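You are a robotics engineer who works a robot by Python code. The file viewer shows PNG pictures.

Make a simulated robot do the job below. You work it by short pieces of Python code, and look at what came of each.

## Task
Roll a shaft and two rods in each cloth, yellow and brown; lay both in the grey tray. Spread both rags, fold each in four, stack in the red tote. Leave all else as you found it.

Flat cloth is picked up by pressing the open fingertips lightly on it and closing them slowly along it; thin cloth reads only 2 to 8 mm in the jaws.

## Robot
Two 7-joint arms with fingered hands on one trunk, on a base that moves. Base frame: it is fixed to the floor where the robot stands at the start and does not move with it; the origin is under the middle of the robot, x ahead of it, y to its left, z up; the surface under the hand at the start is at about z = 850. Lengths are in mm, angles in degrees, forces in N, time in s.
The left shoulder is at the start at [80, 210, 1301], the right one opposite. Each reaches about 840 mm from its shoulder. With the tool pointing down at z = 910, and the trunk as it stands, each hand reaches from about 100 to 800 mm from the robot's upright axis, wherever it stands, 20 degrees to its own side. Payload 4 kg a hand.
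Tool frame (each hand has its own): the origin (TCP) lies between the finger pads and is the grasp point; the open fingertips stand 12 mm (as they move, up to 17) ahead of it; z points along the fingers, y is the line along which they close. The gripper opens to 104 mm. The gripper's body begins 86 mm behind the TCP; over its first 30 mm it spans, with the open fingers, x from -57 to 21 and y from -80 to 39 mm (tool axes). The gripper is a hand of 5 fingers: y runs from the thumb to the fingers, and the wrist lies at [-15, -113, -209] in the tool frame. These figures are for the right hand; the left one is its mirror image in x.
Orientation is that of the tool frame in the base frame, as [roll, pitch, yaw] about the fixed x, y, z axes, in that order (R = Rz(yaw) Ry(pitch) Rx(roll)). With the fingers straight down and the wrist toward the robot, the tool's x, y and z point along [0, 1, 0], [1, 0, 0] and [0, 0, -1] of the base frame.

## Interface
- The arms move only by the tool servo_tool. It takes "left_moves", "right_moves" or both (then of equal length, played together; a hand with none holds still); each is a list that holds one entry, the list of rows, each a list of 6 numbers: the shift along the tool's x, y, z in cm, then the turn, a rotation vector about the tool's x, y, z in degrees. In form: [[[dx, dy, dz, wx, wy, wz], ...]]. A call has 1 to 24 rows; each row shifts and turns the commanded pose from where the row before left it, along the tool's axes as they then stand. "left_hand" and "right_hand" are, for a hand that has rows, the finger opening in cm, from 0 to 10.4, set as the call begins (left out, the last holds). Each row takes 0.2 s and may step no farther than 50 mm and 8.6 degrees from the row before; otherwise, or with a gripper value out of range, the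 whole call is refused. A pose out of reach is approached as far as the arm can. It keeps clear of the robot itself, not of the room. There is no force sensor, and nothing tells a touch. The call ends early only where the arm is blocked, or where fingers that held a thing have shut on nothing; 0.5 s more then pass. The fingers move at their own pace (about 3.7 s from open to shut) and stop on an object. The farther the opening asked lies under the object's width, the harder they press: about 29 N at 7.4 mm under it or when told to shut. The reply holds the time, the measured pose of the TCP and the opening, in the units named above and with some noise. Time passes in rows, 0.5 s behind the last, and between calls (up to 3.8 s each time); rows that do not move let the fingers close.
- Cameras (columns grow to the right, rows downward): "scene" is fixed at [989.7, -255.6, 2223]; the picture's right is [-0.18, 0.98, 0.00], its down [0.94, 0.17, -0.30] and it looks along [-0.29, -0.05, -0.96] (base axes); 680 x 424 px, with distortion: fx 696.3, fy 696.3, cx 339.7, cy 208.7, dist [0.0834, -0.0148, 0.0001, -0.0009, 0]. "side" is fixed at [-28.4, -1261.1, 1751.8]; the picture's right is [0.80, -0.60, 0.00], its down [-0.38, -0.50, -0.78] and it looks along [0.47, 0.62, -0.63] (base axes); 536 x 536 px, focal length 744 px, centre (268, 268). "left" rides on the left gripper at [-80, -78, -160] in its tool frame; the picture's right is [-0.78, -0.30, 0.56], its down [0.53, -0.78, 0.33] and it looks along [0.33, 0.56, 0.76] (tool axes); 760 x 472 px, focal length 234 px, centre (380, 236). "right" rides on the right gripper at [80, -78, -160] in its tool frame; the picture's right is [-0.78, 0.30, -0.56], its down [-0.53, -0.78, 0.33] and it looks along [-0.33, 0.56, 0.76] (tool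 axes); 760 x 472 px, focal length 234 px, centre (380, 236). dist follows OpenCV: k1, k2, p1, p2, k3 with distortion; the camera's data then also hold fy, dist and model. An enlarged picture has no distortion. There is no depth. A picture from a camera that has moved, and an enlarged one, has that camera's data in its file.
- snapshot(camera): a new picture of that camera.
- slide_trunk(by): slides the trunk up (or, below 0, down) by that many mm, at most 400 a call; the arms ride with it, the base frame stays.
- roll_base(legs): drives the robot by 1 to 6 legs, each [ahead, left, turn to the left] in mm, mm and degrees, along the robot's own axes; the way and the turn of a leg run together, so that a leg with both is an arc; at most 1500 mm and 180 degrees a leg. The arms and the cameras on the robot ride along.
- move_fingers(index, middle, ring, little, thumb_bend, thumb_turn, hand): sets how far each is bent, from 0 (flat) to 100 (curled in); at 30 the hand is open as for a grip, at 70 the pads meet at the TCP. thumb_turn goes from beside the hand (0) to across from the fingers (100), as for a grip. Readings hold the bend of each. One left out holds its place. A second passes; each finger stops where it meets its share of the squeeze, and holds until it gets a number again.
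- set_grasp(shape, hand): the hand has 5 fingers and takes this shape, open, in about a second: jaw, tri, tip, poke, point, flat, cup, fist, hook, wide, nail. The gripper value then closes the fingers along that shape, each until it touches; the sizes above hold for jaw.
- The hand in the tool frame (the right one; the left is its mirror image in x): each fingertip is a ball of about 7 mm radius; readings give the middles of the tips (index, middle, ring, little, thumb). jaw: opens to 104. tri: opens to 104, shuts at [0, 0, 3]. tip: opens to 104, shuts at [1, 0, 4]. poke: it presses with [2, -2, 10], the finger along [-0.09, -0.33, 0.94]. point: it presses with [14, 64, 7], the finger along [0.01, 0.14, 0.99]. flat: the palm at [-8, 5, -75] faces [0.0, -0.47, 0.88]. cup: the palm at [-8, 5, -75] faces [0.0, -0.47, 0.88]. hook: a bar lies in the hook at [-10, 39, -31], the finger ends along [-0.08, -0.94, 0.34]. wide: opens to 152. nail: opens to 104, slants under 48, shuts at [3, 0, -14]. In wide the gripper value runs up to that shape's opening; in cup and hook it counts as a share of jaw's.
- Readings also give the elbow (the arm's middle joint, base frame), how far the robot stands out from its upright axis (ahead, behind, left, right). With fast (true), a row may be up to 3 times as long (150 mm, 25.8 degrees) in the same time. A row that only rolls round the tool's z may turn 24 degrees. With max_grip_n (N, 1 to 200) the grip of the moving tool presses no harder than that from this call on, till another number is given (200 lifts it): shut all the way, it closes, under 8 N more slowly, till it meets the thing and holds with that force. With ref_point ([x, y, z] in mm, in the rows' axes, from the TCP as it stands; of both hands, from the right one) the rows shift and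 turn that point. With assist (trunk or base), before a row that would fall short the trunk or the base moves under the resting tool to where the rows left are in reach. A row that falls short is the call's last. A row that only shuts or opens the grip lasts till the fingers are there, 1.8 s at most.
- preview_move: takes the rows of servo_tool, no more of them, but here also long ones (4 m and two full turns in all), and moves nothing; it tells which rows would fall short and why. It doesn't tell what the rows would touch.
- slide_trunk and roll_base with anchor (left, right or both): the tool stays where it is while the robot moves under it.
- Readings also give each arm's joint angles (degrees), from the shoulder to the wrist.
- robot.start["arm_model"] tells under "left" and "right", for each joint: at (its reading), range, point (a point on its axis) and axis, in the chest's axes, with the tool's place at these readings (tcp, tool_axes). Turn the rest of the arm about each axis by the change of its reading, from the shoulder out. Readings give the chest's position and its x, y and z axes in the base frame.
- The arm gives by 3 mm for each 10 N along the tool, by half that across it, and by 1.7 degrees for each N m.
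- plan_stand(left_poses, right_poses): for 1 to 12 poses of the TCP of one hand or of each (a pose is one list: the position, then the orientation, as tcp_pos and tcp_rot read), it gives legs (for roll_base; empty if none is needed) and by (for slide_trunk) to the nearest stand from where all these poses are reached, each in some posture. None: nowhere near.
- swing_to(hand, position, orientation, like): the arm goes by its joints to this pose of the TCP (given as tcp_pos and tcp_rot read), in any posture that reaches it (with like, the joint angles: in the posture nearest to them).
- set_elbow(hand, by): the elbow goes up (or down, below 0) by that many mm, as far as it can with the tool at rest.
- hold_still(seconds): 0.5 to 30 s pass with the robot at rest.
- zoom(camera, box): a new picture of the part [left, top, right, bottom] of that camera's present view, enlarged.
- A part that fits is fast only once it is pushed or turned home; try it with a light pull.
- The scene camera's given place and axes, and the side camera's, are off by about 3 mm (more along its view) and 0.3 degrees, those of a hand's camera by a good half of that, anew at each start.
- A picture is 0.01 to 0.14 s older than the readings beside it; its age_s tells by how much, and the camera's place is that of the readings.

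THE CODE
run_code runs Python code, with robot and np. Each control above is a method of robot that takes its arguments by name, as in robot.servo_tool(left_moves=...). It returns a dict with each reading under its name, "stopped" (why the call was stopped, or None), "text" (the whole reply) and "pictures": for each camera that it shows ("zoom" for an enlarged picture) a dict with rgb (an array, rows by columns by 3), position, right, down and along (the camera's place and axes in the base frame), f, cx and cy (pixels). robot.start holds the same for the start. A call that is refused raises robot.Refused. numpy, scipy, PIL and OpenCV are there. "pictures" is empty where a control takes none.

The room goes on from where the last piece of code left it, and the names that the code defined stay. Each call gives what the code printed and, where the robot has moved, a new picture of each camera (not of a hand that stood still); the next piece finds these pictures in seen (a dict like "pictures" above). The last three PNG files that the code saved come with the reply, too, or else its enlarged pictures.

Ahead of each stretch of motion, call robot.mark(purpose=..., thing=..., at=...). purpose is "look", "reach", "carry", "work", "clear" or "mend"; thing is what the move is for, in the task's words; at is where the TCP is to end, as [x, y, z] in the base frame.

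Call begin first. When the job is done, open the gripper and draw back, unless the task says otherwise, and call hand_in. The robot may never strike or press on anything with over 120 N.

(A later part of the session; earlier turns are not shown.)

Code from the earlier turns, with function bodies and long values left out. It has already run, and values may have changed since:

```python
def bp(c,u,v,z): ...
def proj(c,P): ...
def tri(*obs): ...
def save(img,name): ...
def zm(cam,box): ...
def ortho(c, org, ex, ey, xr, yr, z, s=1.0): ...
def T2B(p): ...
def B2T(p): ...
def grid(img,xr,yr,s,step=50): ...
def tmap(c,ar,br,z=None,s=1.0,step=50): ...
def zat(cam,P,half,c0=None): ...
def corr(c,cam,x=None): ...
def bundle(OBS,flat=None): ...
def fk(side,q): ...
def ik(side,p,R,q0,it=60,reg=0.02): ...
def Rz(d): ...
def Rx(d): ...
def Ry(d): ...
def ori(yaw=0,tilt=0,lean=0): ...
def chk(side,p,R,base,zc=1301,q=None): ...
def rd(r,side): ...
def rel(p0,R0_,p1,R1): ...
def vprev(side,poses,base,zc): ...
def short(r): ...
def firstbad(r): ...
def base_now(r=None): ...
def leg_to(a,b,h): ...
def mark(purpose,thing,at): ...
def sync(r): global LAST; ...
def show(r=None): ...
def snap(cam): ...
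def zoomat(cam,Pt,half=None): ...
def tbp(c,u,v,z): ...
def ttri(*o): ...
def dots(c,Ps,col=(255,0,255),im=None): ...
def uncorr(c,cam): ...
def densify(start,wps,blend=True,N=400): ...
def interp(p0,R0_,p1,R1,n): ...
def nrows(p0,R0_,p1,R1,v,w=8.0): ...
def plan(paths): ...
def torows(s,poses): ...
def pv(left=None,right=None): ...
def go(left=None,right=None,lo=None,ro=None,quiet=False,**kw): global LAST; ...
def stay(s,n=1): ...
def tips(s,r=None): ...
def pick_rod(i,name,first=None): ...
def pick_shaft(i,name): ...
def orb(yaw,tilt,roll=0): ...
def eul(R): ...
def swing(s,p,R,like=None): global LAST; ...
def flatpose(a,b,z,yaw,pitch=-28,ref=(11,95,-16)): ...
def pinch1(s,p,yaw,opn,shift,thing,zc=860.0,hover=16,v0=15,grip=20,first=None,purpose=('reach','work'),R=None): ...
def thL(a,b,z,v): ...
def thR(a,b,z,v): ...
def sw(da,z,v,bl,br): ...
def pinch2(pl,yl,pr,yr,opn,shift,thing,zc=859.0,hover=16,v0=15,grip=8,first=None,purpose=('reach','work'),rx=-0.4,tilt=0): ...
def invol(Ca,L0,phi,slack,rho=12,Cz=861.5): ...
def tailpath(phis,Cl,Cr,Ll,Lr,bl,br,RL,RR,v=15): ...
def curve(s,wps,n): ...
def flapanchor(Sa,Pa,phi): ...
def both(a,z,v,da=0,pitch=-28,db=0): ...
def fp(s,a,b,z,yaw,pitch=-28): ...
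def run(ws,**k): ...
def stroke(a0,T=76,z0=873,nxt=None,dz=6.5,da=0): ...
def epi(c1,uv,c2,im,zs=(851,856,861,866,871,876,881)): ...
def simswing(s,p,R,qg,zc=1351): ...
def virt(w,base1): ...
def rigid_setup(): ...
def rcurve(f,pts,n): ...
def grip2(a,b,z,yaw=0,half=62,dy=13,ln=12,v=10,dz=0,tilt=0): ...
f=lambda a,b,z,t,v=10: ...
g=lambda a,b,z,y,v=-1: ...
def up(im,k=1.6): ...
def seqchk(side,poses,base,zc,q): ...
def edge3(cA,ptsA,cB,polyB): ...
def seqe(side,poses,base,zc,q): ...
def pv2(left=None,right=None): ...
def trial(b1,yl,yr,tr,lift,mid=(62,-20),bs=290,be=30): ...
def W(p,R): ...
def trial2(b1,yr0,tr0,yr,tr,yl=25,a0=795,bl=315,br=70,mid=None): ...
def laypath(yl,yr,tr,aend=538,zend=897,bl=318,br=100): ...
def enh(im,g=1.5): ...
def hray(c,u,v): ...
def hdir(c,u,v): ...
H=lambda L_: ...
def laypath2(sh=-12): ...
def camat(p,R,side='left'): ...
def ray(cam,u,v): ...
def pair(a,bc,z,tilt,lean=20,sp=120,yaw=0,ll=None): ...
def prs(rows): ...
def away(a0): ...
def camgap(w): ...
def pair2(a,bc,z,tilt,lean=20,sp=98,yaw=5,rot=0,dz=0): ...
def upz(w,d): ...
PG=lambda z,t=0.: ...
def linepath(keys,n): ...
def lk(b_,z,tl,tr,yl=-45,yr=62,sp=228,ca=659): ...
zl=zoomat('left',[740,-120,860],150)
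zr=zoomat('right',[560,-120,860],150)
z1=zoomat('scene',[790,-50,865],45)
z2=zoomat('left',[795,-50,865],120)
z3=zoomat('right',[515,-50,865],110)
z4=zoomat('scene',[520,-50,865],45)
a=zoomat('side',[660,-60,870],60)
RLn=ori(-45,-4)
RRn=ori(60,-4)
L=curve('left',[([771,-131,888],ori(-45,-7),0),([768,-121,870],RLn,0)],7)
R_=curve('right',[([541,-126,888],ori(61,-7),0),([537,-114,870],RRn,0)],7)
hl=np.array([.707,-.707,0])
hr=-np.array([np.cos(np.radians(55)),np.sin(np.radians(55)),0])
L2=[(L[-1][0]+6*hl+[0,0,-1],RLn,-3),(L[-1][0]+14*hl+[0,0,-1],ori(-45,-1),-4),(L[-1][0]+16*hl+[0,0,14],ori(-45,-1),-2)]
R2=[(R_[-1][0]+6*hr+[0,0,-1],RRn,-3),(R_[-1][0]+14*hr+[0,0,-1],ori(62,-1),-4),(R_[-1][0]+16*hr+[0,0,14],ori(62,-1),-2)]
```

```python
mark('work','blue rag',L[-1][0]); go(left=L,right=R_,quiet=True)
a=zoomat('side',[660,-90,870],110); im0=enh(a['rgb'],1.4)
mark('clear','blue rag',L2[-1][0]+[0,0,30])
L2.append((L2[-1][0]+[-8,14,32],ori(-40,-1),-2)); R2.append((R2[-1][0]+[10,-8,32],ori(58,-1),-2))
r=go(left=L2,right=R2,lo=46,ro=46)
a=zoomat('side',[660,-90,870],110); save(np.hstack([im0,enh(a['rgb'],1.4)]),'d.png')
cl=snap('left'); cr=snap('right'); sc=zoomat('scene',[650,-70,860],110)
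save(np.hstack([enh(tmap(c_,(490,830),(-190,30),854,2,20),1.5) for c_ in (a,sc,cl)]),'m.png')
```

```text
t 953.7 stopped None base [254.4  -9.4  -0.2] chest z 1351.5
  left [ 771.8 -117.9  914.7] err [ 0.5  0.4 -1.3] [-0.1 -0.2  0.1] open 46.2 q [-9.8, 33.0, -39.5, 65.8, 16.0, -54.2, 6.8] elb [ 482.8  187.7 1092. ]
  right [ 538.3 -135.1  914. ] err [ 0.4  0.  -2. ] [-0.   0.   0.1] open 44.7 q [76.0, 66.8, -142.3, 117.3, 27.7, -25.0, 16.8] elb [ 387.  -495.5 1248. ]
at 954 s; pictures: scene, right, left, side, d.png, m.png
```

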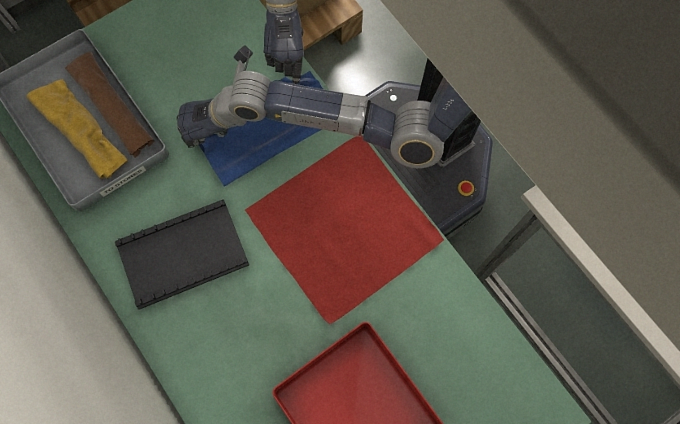

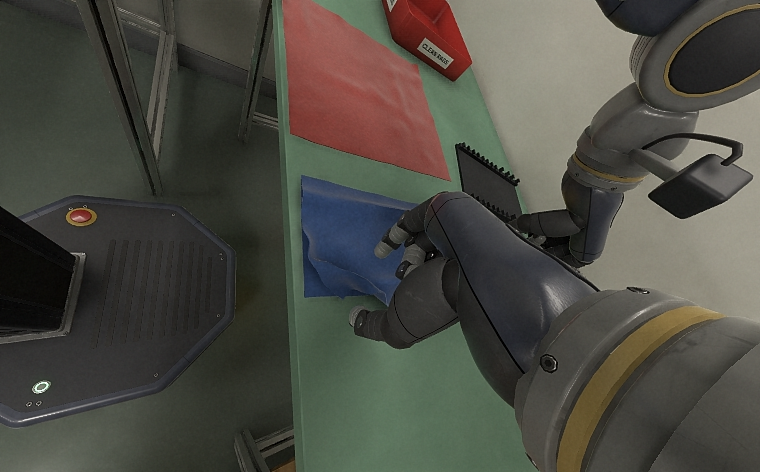

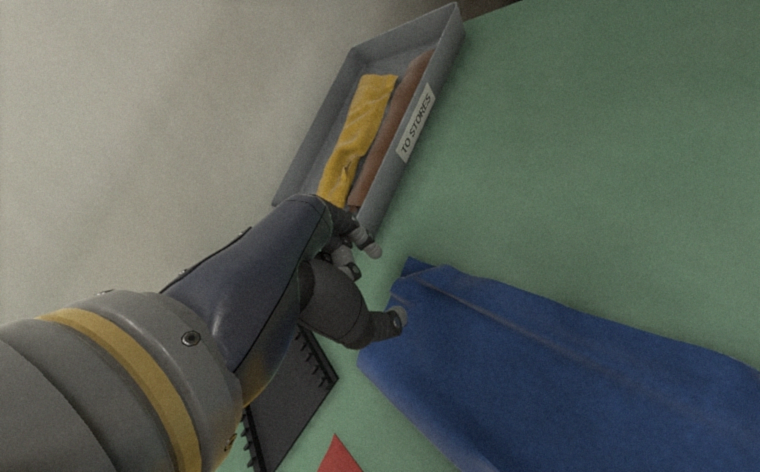

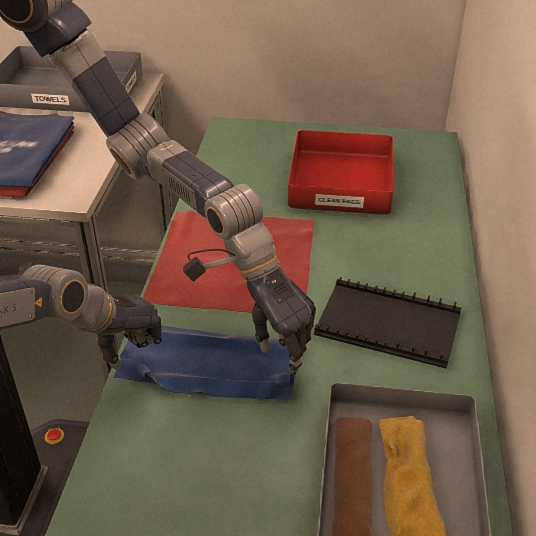

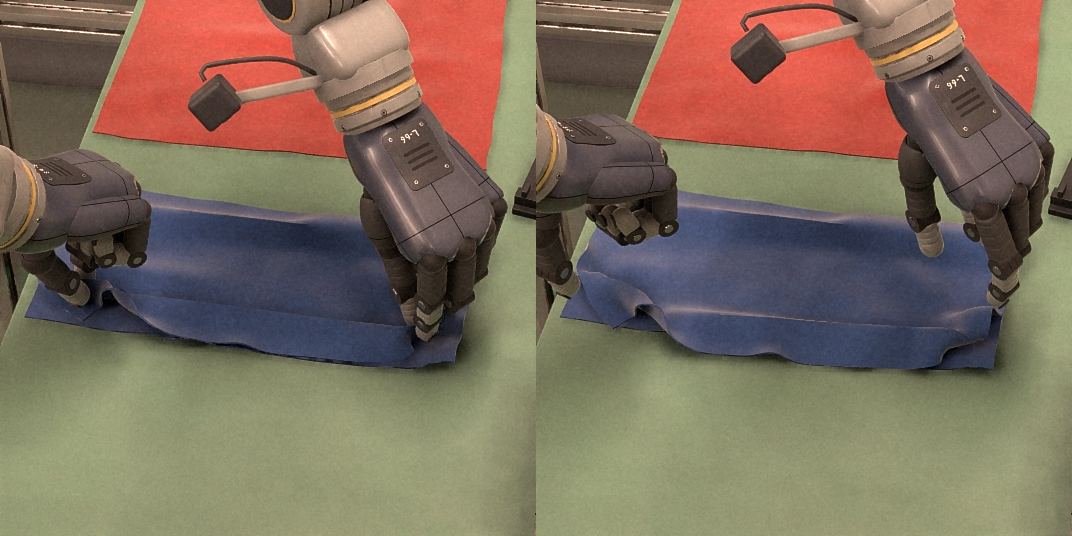

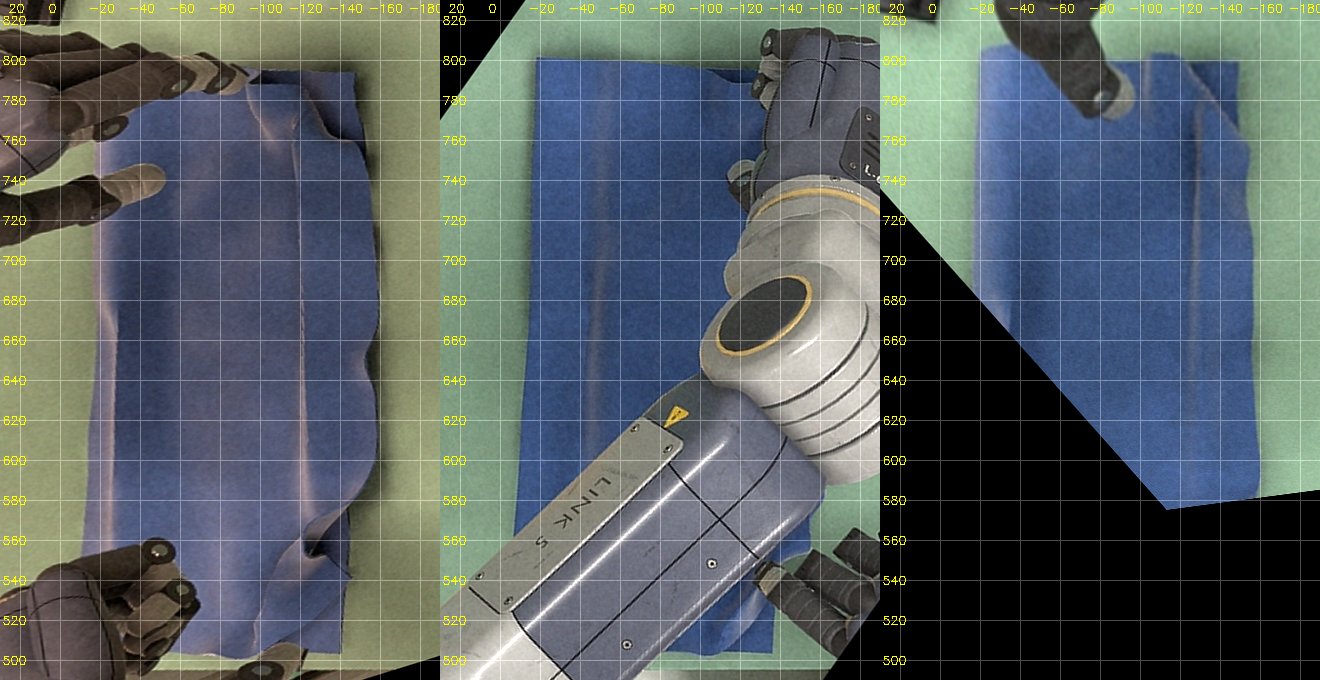

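```python
PG=lambda z,t=0.,sp=95: pair2(651,-74.5,z,t,lean=21,sp=sp,rot=-2)
w=PG(895)
L=curve('left',[([745,-20,935],orb(-22,0,-14),0),(w[0][0]+[10,15,28],w[0][1],0),w[0]],13)
R_=curve('right',[([570,-160,935],orb(35,0,16),0),(w[1][0]+[-10,-15,28],w[1][1],0),w[1]],13)
print([round(camgap((l,r_))) for l,r_ in zip(L,R_)])
def bodygap(wl,wr):
    pts=lambda w,s:[w[0]+w[1]@np.array([s*x,y,z]) for x,y,z in ((80,-78,-160),(40,-78,-160),(0,0,0),(0,30,-30),(0,-30,-30),(-15,-20,-100),(-15,-70,-160),(-15,-113,-209))]
    A=np.array(pts(wl,-1));B=np.array(pts(wr,1)); return np.linalg.norm(A[:,None]-B[None],axis=2).min()
print([round(bodygap(l,r_)) for l,r_ in zip(L,R_)])
assert pv(L,R_); mark('reach','blue rag',L[-1][0])
r=go(left=L,right=R_,lo=46,ro=52); print(r['stands out'],tips('left')[[0,4]],tips('right')[[0,4]])
a=zoomat('side',[660,-80,860],110); save(enh(a['rgb'],1.4),'d.png')
cl=snap('left'); cr=snap('right'); sc=zoomat('scene',[650,-70,860],110)
save(np.hstack([enh(tmap(c_,(490,830),(-180,20),854,2.2,20),1.5) for c_ in (sc,cl,cr)]),'m.png')
```

```text
[230, 227, 225, 222, 218, 207, 189, 164, 137, 115, 97, 83, 74]
[138, 142, 151, 156, 162, 168, 163, 154, 137, 115, 97, 83, 74]
preview: every row is in reach
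t 957.4 stopped None base [254.4  -9.4  -0.2] chest z 1350.2
  left [652.9 -26.9 894.3] err [ 0.3  0.1 -0.7] [-0.4 -0.  -0.1] open 46.2 q [6.3, -8.2, -32.2, 97.8, 1.2, -47.5, 23.7] elb [ 273.   205.5 1056. ]
  right [ 650.8 -121.9  893. ] err [ 1.5  0.1 -2. ] [ 0.3 -0.1  0.2] open 50.1 q [91.6, 38.0, -130.5, 103.9, 14.7, -36.3, 51.4] elb [ 311.  -413.1 1122. ]
[450.0, 270.0, 280.0, 480.0] [[682.4 -31.2 891.7]
 [621.6 -24.  890.7]] [[ 682.8 -119.5  889.7]
 [ 617.5 -123.   888.8]]
at 957 s; pictures: scene, right, left, side, d.png, m.png
```

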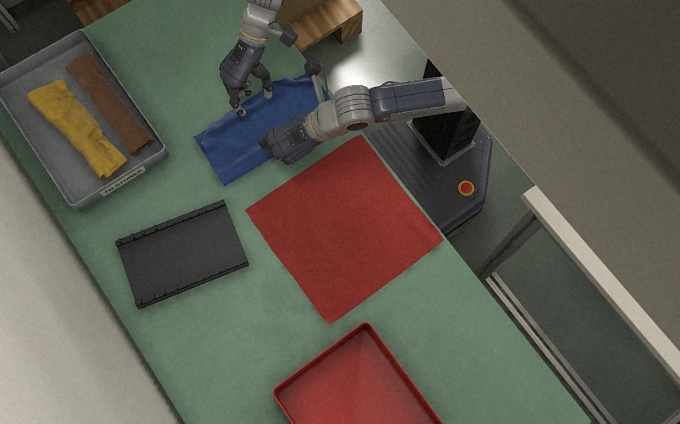

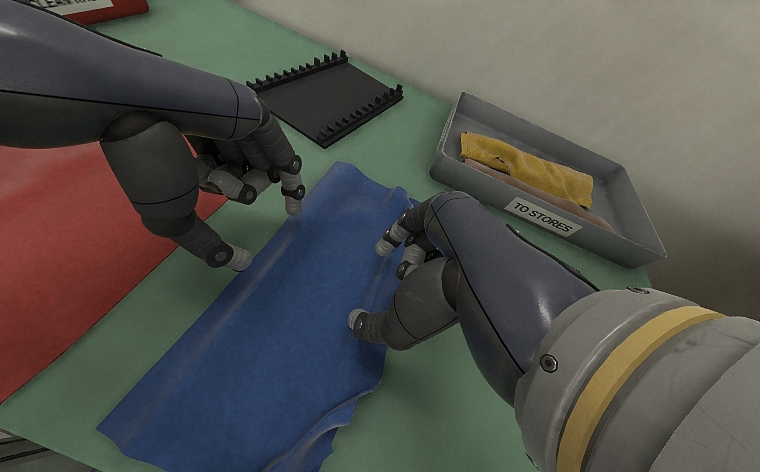

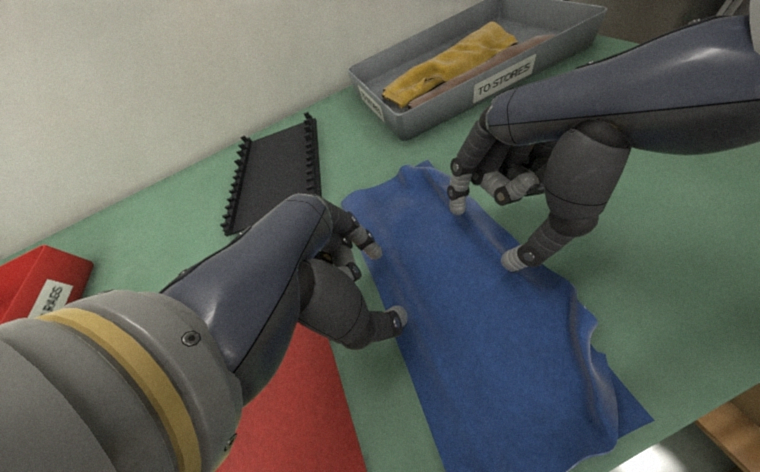

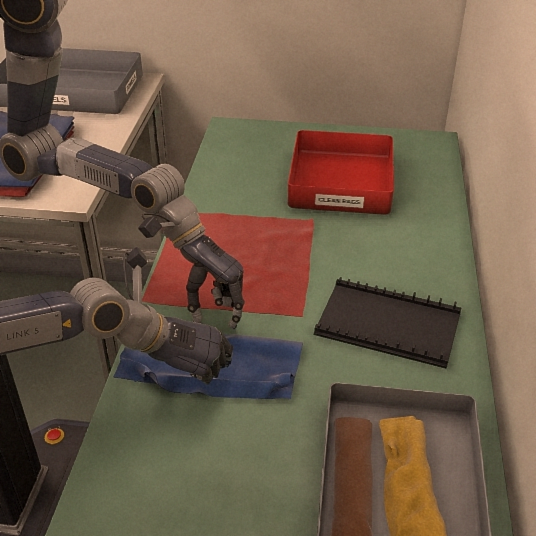

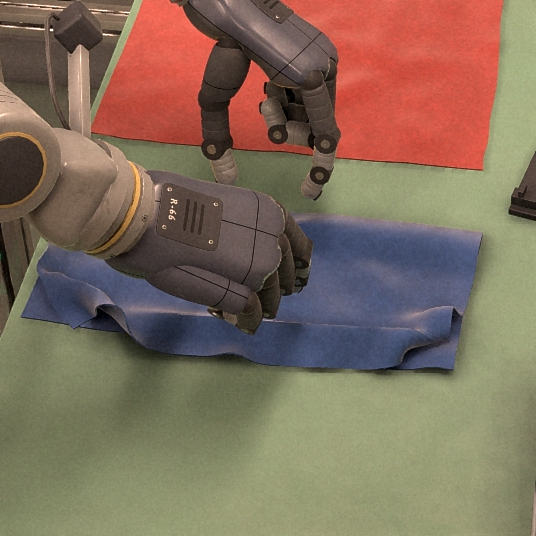

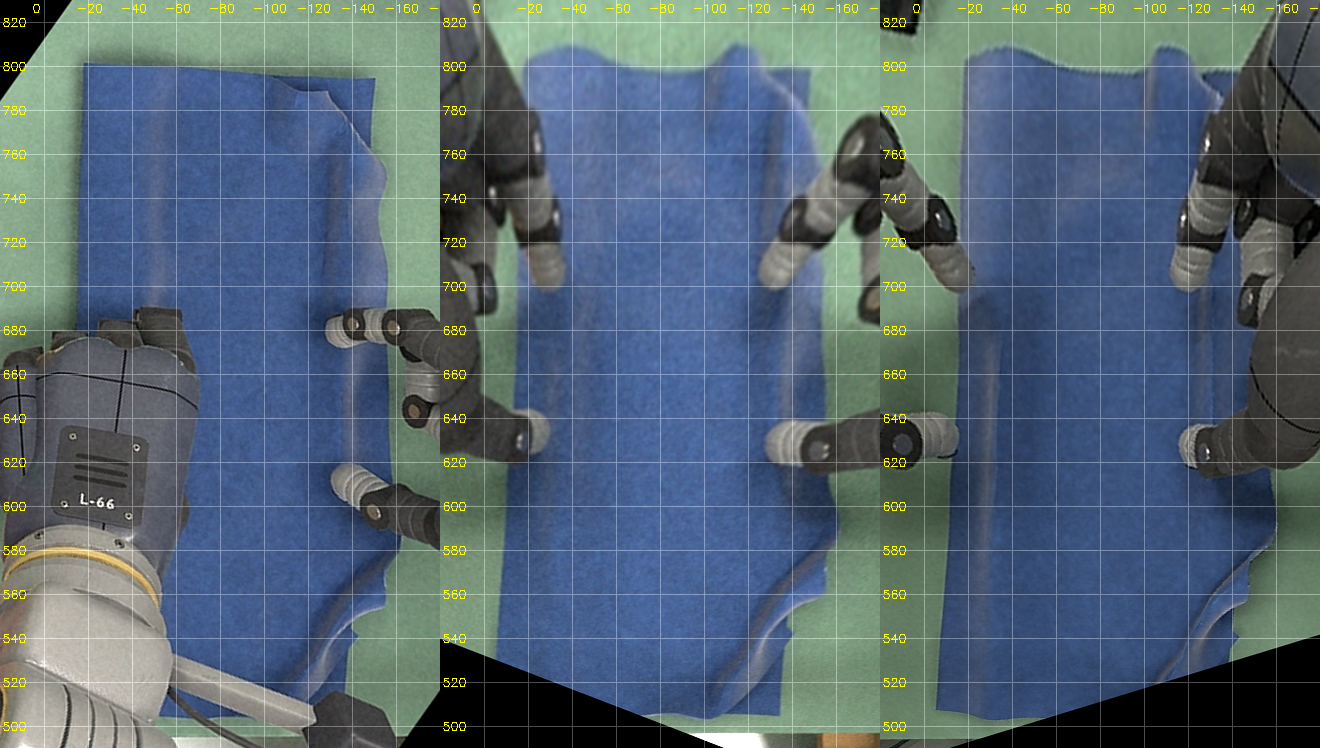

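```python
def PGz(z,dz=-0.4,t=0.3): return pair2(650.5,-74.5,z,t,lean=21,sp=95,rot=-2,dz=dz)
w0,w1,w2=PGz(874),PGz(866),PGz(860.9)
rows=lambda ws,ns,i:[(w[i][0],w[i][1],-n) for w,n in zip(ws,ns)]
L=rows([w0,w1,w2],[2,1,2],0); R_=rows([w0,w1,w2],[2,1,2],1)
assert pv(L,R_)
go(left=L,right=R_); print(tips('left')[[0,4]],tips('right')[[0,4]])
w3=PGz(861.2); mark('work','blue rag',w3[0][0])
go(left=rows([w3,w3],[14,2],0),right=rows([w3,w3],[14,2],1),lo=0,ro=0,max_grip_n=6)
print(tips('left')[[0,4]],tips('right')[[0,4]])
zl=zoomat('left',[650,-75,865],130); zr=zoomat('right',[650,-75,865],130)
save(np.vstack([enh(zl['rgb'],1.5),enh(zr['rgb'],1.8)]),'h.png')
a=zoomat('side',[650,-110,860],70); save(enh(a['rgb'],1.5),'d.png')
sc=zoomat('scene',[650,-70,860],110); save(enh(tmap(sc,(490,830),(-190,30),854,2.2,20),1.5),'m.png')
```

```text
preview: every row is in reach
t 958.9 stopped None base [254.4  -9.4  -0.2] chest z 1350.5
  left [651.9 -26.7 862.8] err [-0.3  0.3  1.9] [-0.   0.1 -0.1] open 46.5 q [6.2, -7.9, -31.7, 91.8, 1.8, -42.4, 23.0] elb [ 273.7  206.2 1056. ]
  right [ 650.  -122.4  863.3] err [ 1.1 -0.5  2.8] [0.  0.2 0.3] open 50.4 q [91.1, 36.2, -131.6, 98.1, 13.6, -32.3, 51.1] elb [ 312.6 -406.  1116. ]
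[[681.3 -30.9 860. ]
 [620.7 -25.1 859.5]] [[ 681.9 -120.   859.7]
 [ 616.6 -123.6  859.4]]
t 964.4 stopped None base [254.4  -9.4  -0.2] chest z 1350.3
  left [651.5 -27.3 863.4] err [-0.7 -0.3  2.2] [-0.2 -0.1 -0.1] open 0.0 q [6.2, -8.1, -31.8, 92.0, 1.7, -42.1, 23.1] elb [ 273.   205.5 1056. ]
  right [ 649.3 -121.2  862.5] err [0.4 0.8 1.7] [ 0.2 -0.1  0.2] open 2.4 q [91.6, 35.9, -132.1, 98.0, 13.0, -32.0, 51.3] elb [ 311.2 -404.6 1115. ]
[[657.5 -31.1 859.1]
 [641.  -29.  860.8]] [[ 644.6 -118.1  862. ]
 [ 629.5 -119.   859.9]]
at 964 s; pictures: scene, right, left, side, h.png, d.png, m.png
```

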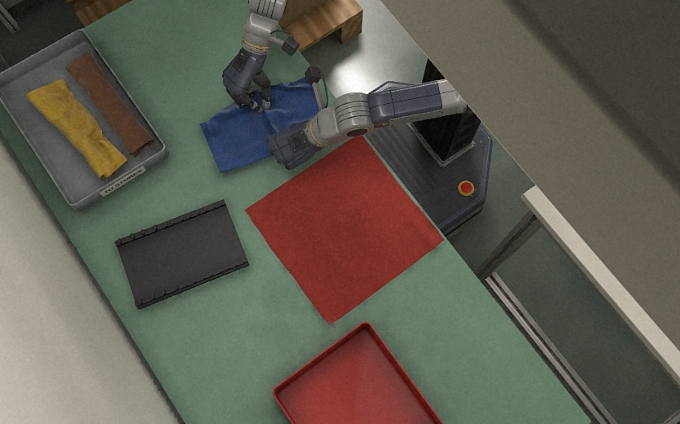

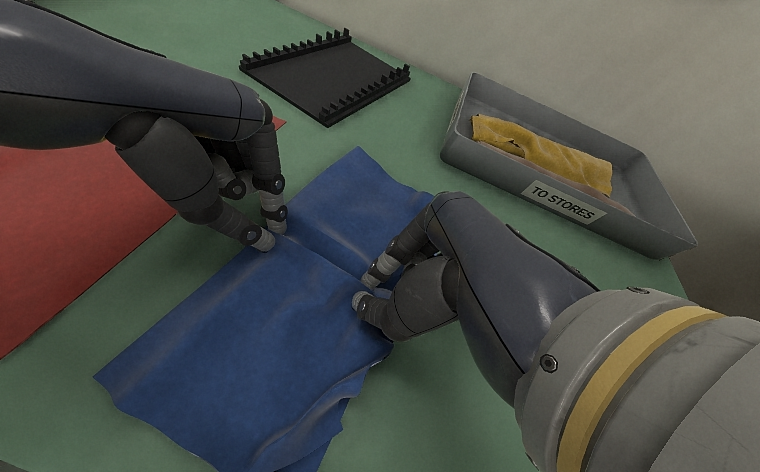

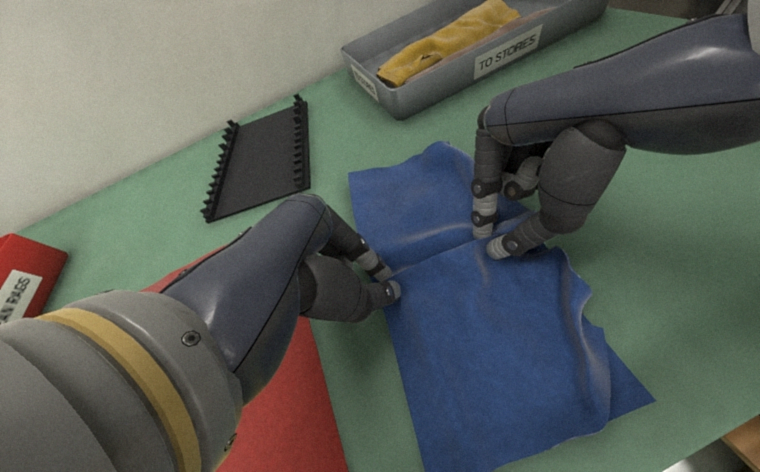

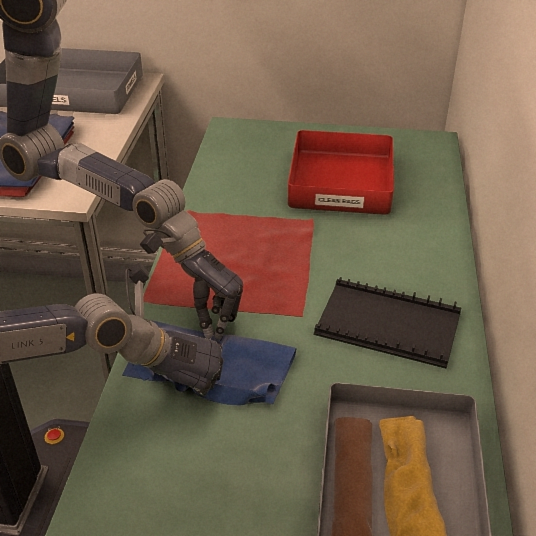

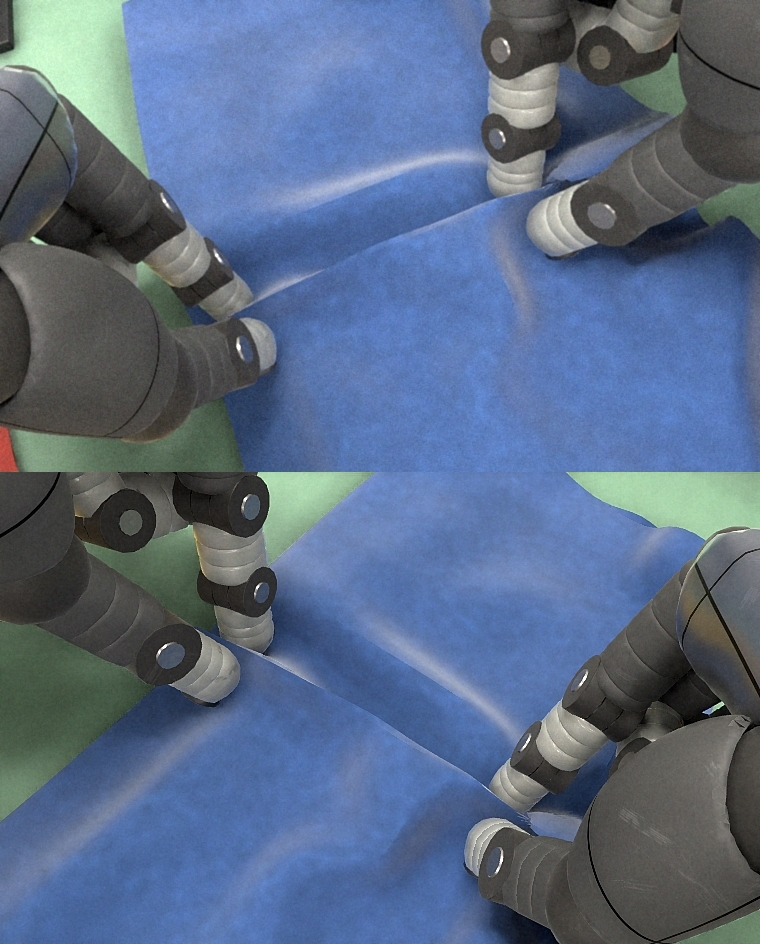

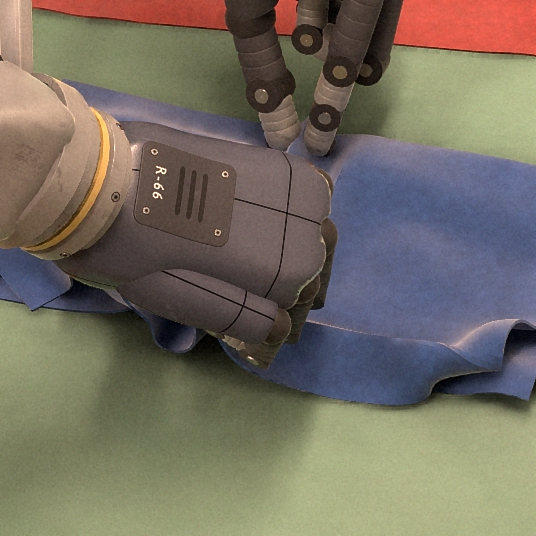

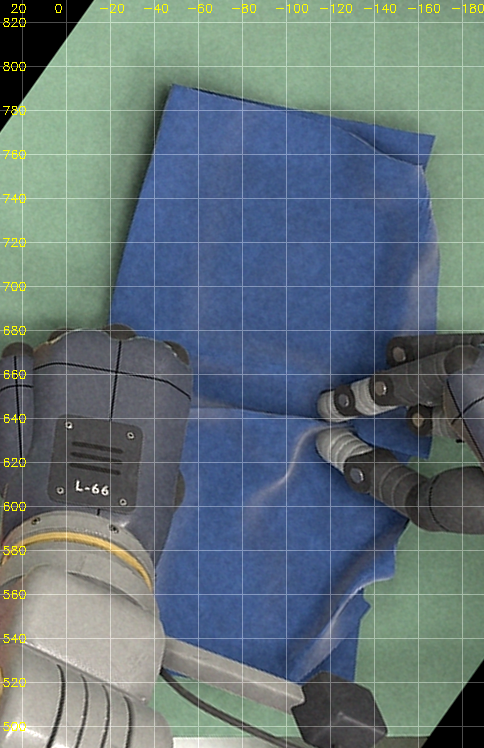

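```python
w4,w5=PGz(868),PGz(892)
go(left=rows([w3,w4,w5],[2,2,3],0),right=rows([w3,w4,w5],[2,2,3],1),lo=0,ro=0,max_grip_n=11)
print(tips('left')[[0,4]],tips('right')[[0,4]])
zl=zoomat('left',[650,-75,880],150); zr=zoomat('right',[650,-75,880],150)
save(np.vstack([enh(zl['rgb'],1.5),enh(zr['rgb'],1.8)]),'h.png')
a=zoomat('side',[650,-130,870],70); save(enh(a['rgb'],1.7),'d.png')
sc=zoomat('scene',[650,-70,860],110); save(enh(tmap(sc,(490,830),(-190,30),854,2.2,20),1.5),'m.png')
```

```text
t 966.3 stopped None base [254.4  -9.4  -0.2] chest z 1350.2
  left [652.1 -27.1 891.2] err [-0.  -0.1 -0.8] [ 0.1  0.1 -0.1] open 0.0 q [5.9, -7.9, -32.1, 97.3, 0.8, -47.8, 24.2] elb [ 273.7  206.2 1054.9]
  right [ 649.5 -122.4  889.8] err [ 0.7 -0.5 -1.8] [-0.1 -0.   0.3] open 1.5 q [91.5, 37.8, -130.7, 103.6, 14.3, -36.6, 51.5] elb [ 311.  -413.1 1121. ]
[[656.5 -29.5 887.1]
 [641.6 -28.8 888.6]] [[ 645.1 -118.1  889.9]
 [ 629.8 -120.3  887.3]]
at 966 s; pictures: scene, right, left, side, h.png, d.png, m.png
```

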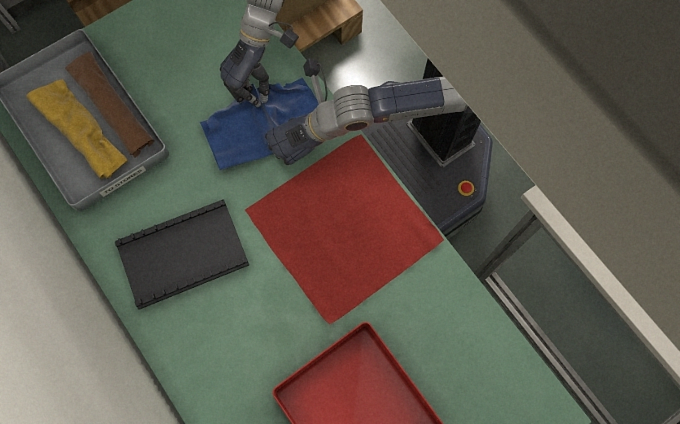

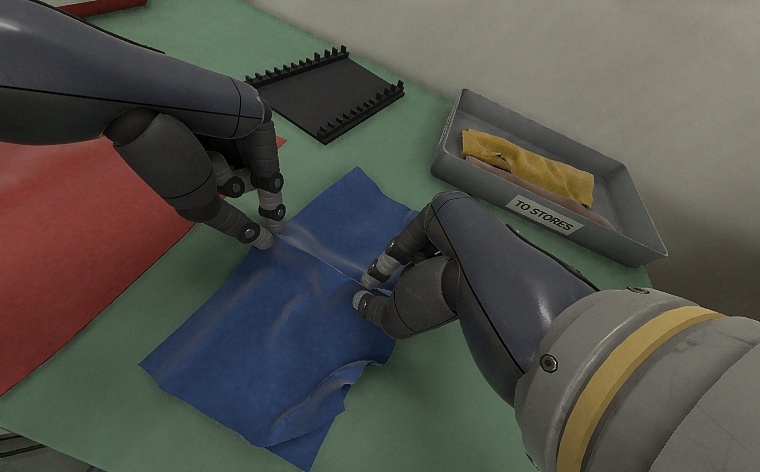

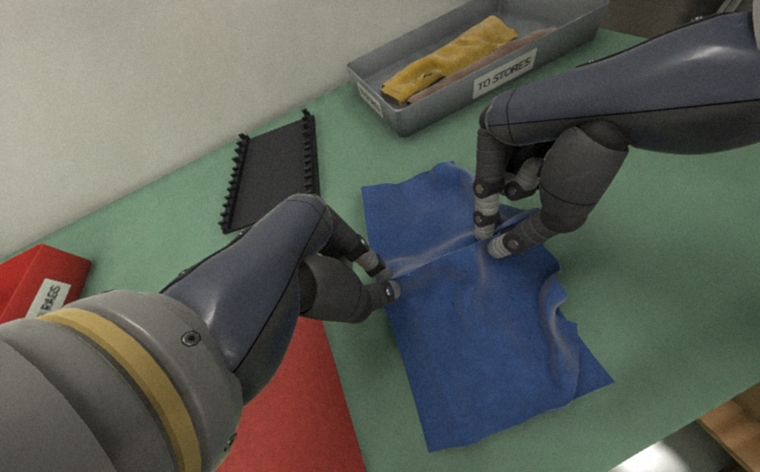

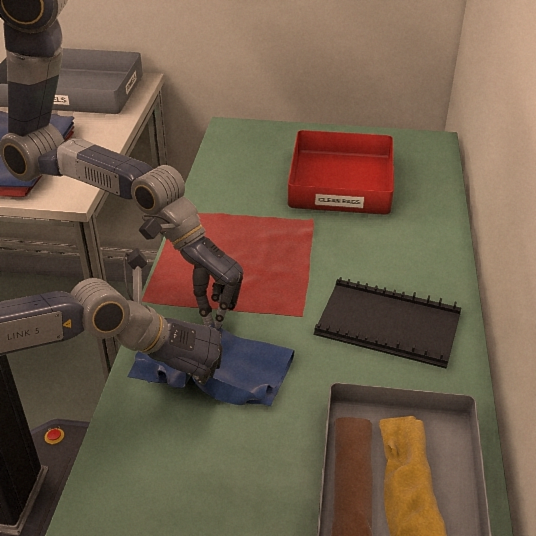

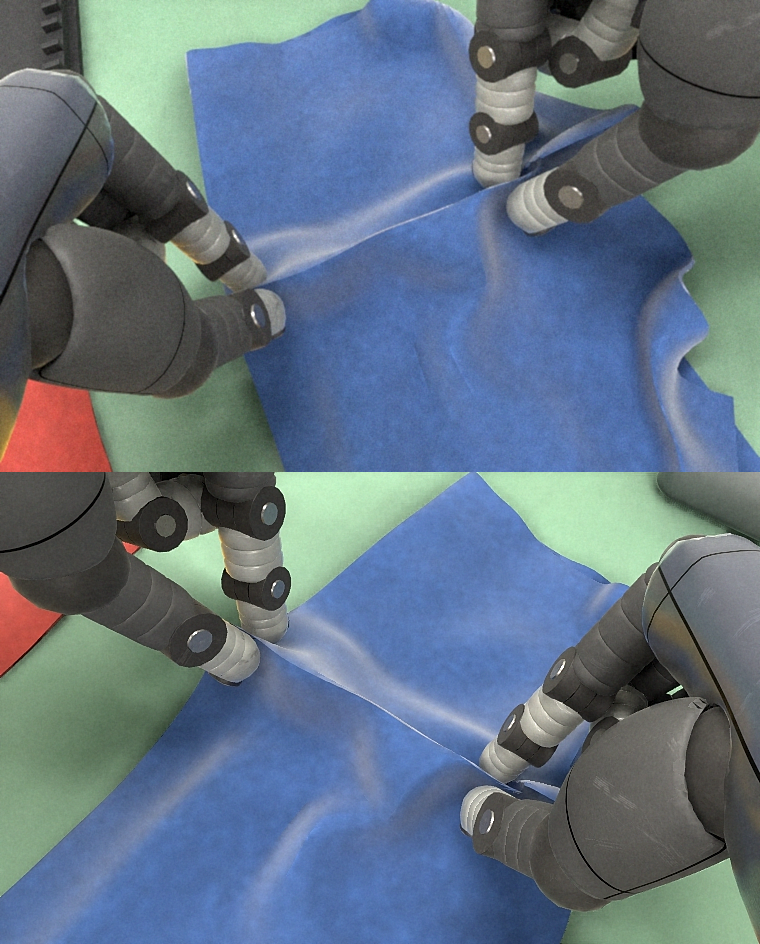

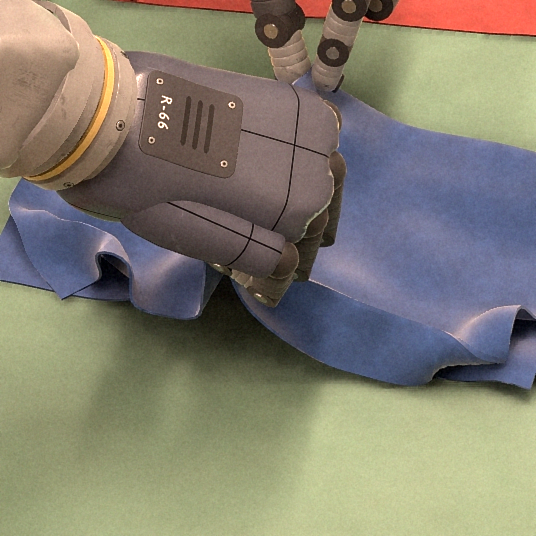

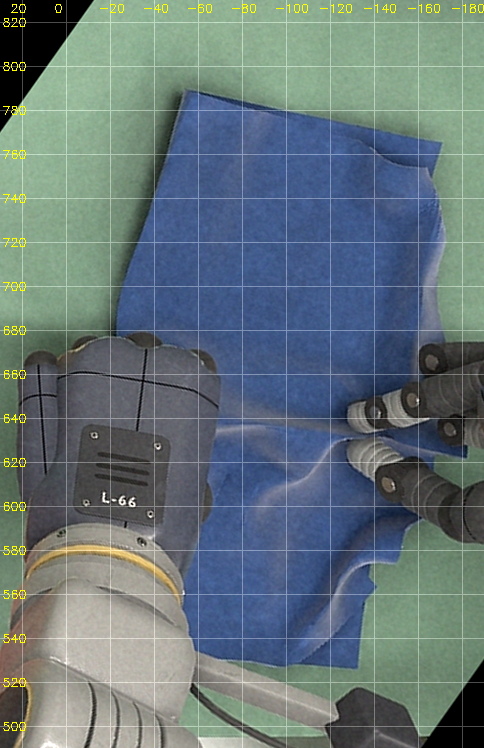

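```python
w6=pair2(651,-74.5,925,-1,lean=21,sp=96,rot=-2)
go(left=rows([w6],[4],0),right=rows([w6],[4],1))
print(tips('left')[[0,4]],tips('right')[[0,4]])
zl=zoomat('left',[650,-110,890],110); zr=zoomat('right',[650,-75,890],170)
save(np.vstack([enh(zl['rgb'],1.5),enh(zr['rgb'],1.8)]),'h.png')
a=zoomat('side',[640,-140,885],55); save(up(enh(a['rgb'],2.0),1.5),'d.png')
sc=zoomat('scene',[650,-70,860],110); save(enh(tmap(sc,(490,830),(-190,30),854,2.2,20),1.5),'m.png')
```

```text
t 967.5 stopped None base [254.4  -9.4  -0.2] chest z 1350.2
  left [652.6 -26.7 923.6] err [-0.  -0.1 -1.4] [-0.2  0.  -0.1] open 0.0 q [5.5, -7.9, -32.3, 103.0, 0.0, -52.1, 24.9] elb [ 273.7  206.2 1056. ]
  right [ 650.2 -122.7  923.2] err [ 0.9 -0.3 -1.8] [-0.1  0.2  0.2] open 1.5 q [91.5, 39.5, -128.7, 109.6, 15.3, -41.1, 51.7] elb [ 311.  -418.7 1127. ]
[[657.1 -29.  919.6]
 [642.2 -28.4 920.8]] [[ 645.8 -118.4  923.2]
 [ 630.5 -120.6  920.3]]
at 969 s; pictures: scene, right, left, side, h.png, d.png, m.png
```

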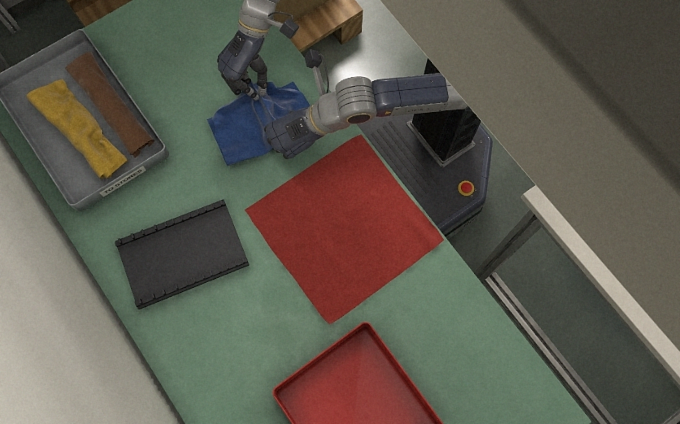

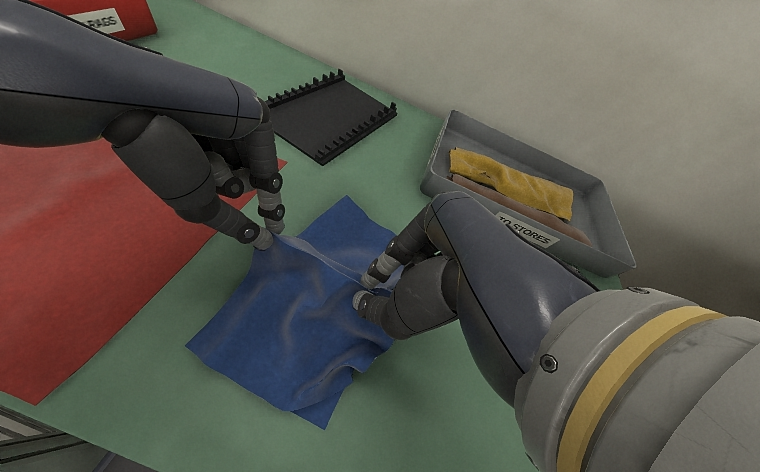

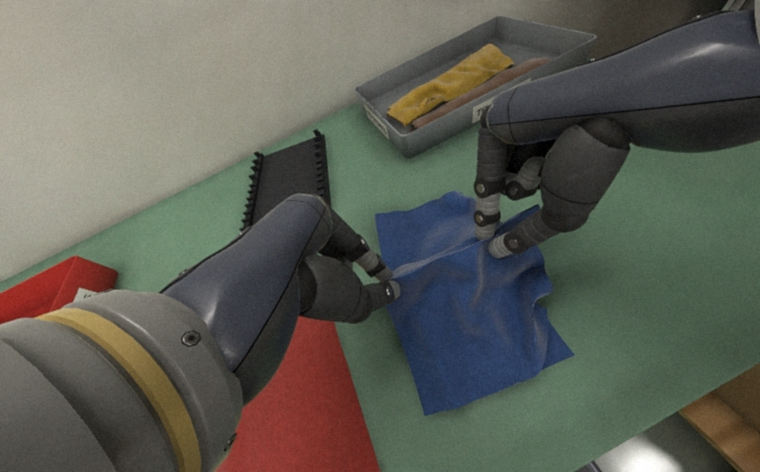

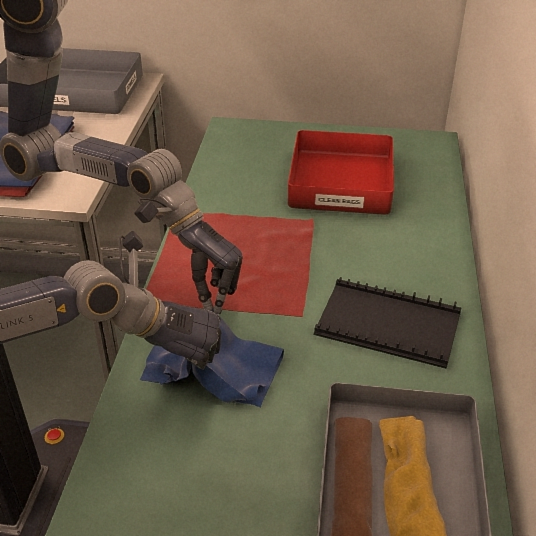

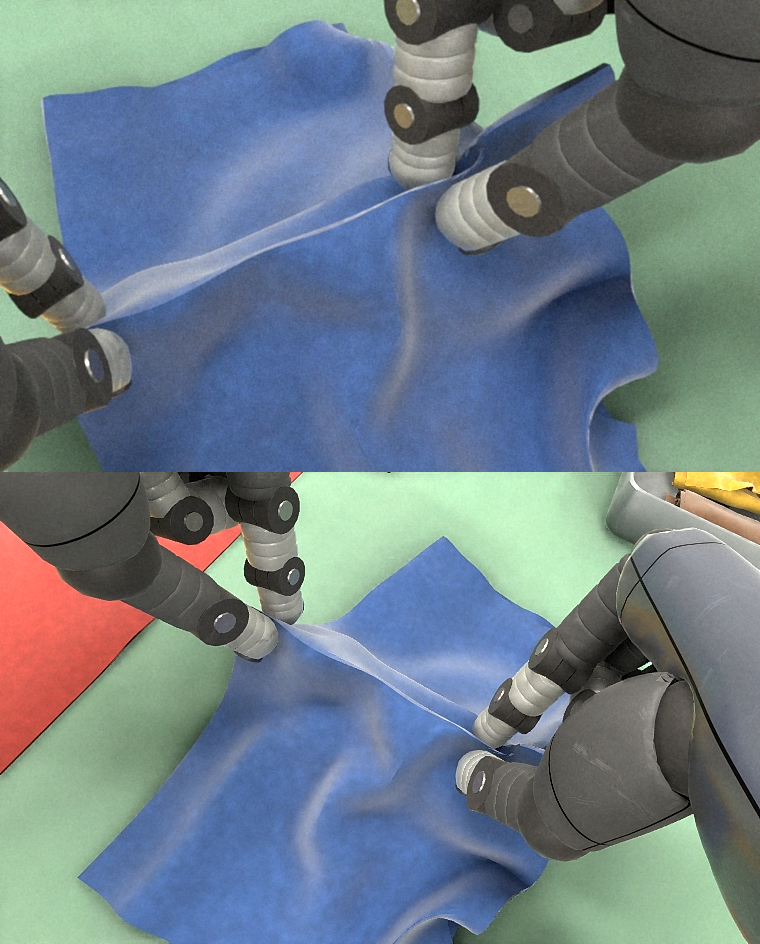

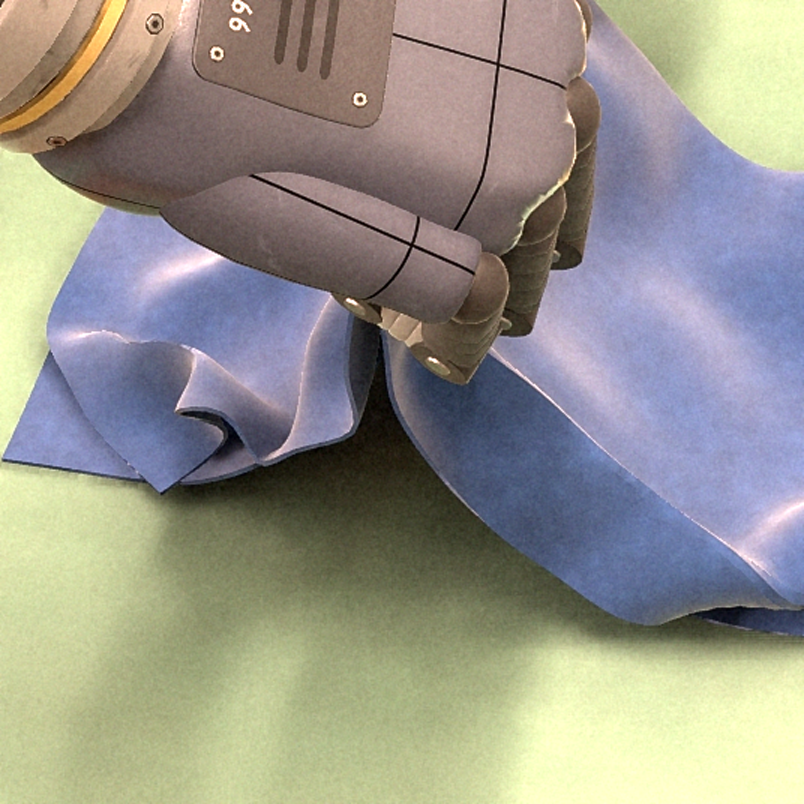

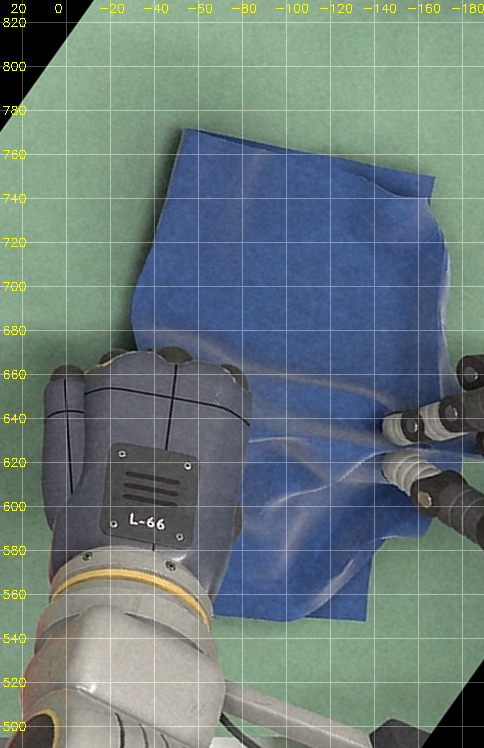

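```python
ps=[pair2(655,-72,1000,-6,lean=21,sp=96.5,rot=-1.5),pair2(675,-55,1070,-18,lean=21,sp=96.5,rot=-1)]
L=curve('left',[p[0] for p in ps],12); R_=curve('right',[p[1] for p in ps],12)
assert pv(L,R_); mark('work','blue rag',L[-1][0])
r=go(left=L,right=R_); print(r['stands out'])
print(tips('left')[[0,4]],tips('right')[[0,4]])
zl=zoomat('left',[670,-60,1000],130); zr=zoomat('right',[670,-60,1000],130)
save(np.vstack([enh(zl['rgb'],1.5),enh(zr['rgb'],1.8)]),'h.png')
a=zoomat('side',[670,-60,990],75); save(up(enh(a['rgb'],1.7),1.4),'d.png')
sc=zoomat('scene',[670,-60,990],75); save(up(enh(sc['rgb'],1.6),1.3),'m.png')
```

```text
preview: every row is in reach
t 975.3 stopped None base [254.4  -9.4  -0.2] chest z 1350.2
  left [ 675.9   -6.5 1068.7] err [ 0.1  0.2 -1.3] [ 0.1  0.1 -0.1] open 0.0 q [4.1, -6.1, -32.5, 123.2, -6.3, -58.5, 23.9] elb [ 283.7  208.9 1054. ]
  right [ 675.  -102.8 1067.9] err [ 0.8  0.4 -2.1] [-0.  0. -0.] open 1.5 q [89.6, 37.3, -119.7, 128.3, 6.4, -50.6, 51.3] elb [ 315.3 -408.9 1118. ]
[450.0, 270.0, 280.0, 470.0]
[[ 681.4   -8.8 1066.2]
 [ 666.7   -8.4 1063. ]] [[ 670.7  -98.6 1066.6]
 [ 657.  -101.  1059.3]]
at 977 s; pictures: scene, right, left, side, h.png, d.png, m.png
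```

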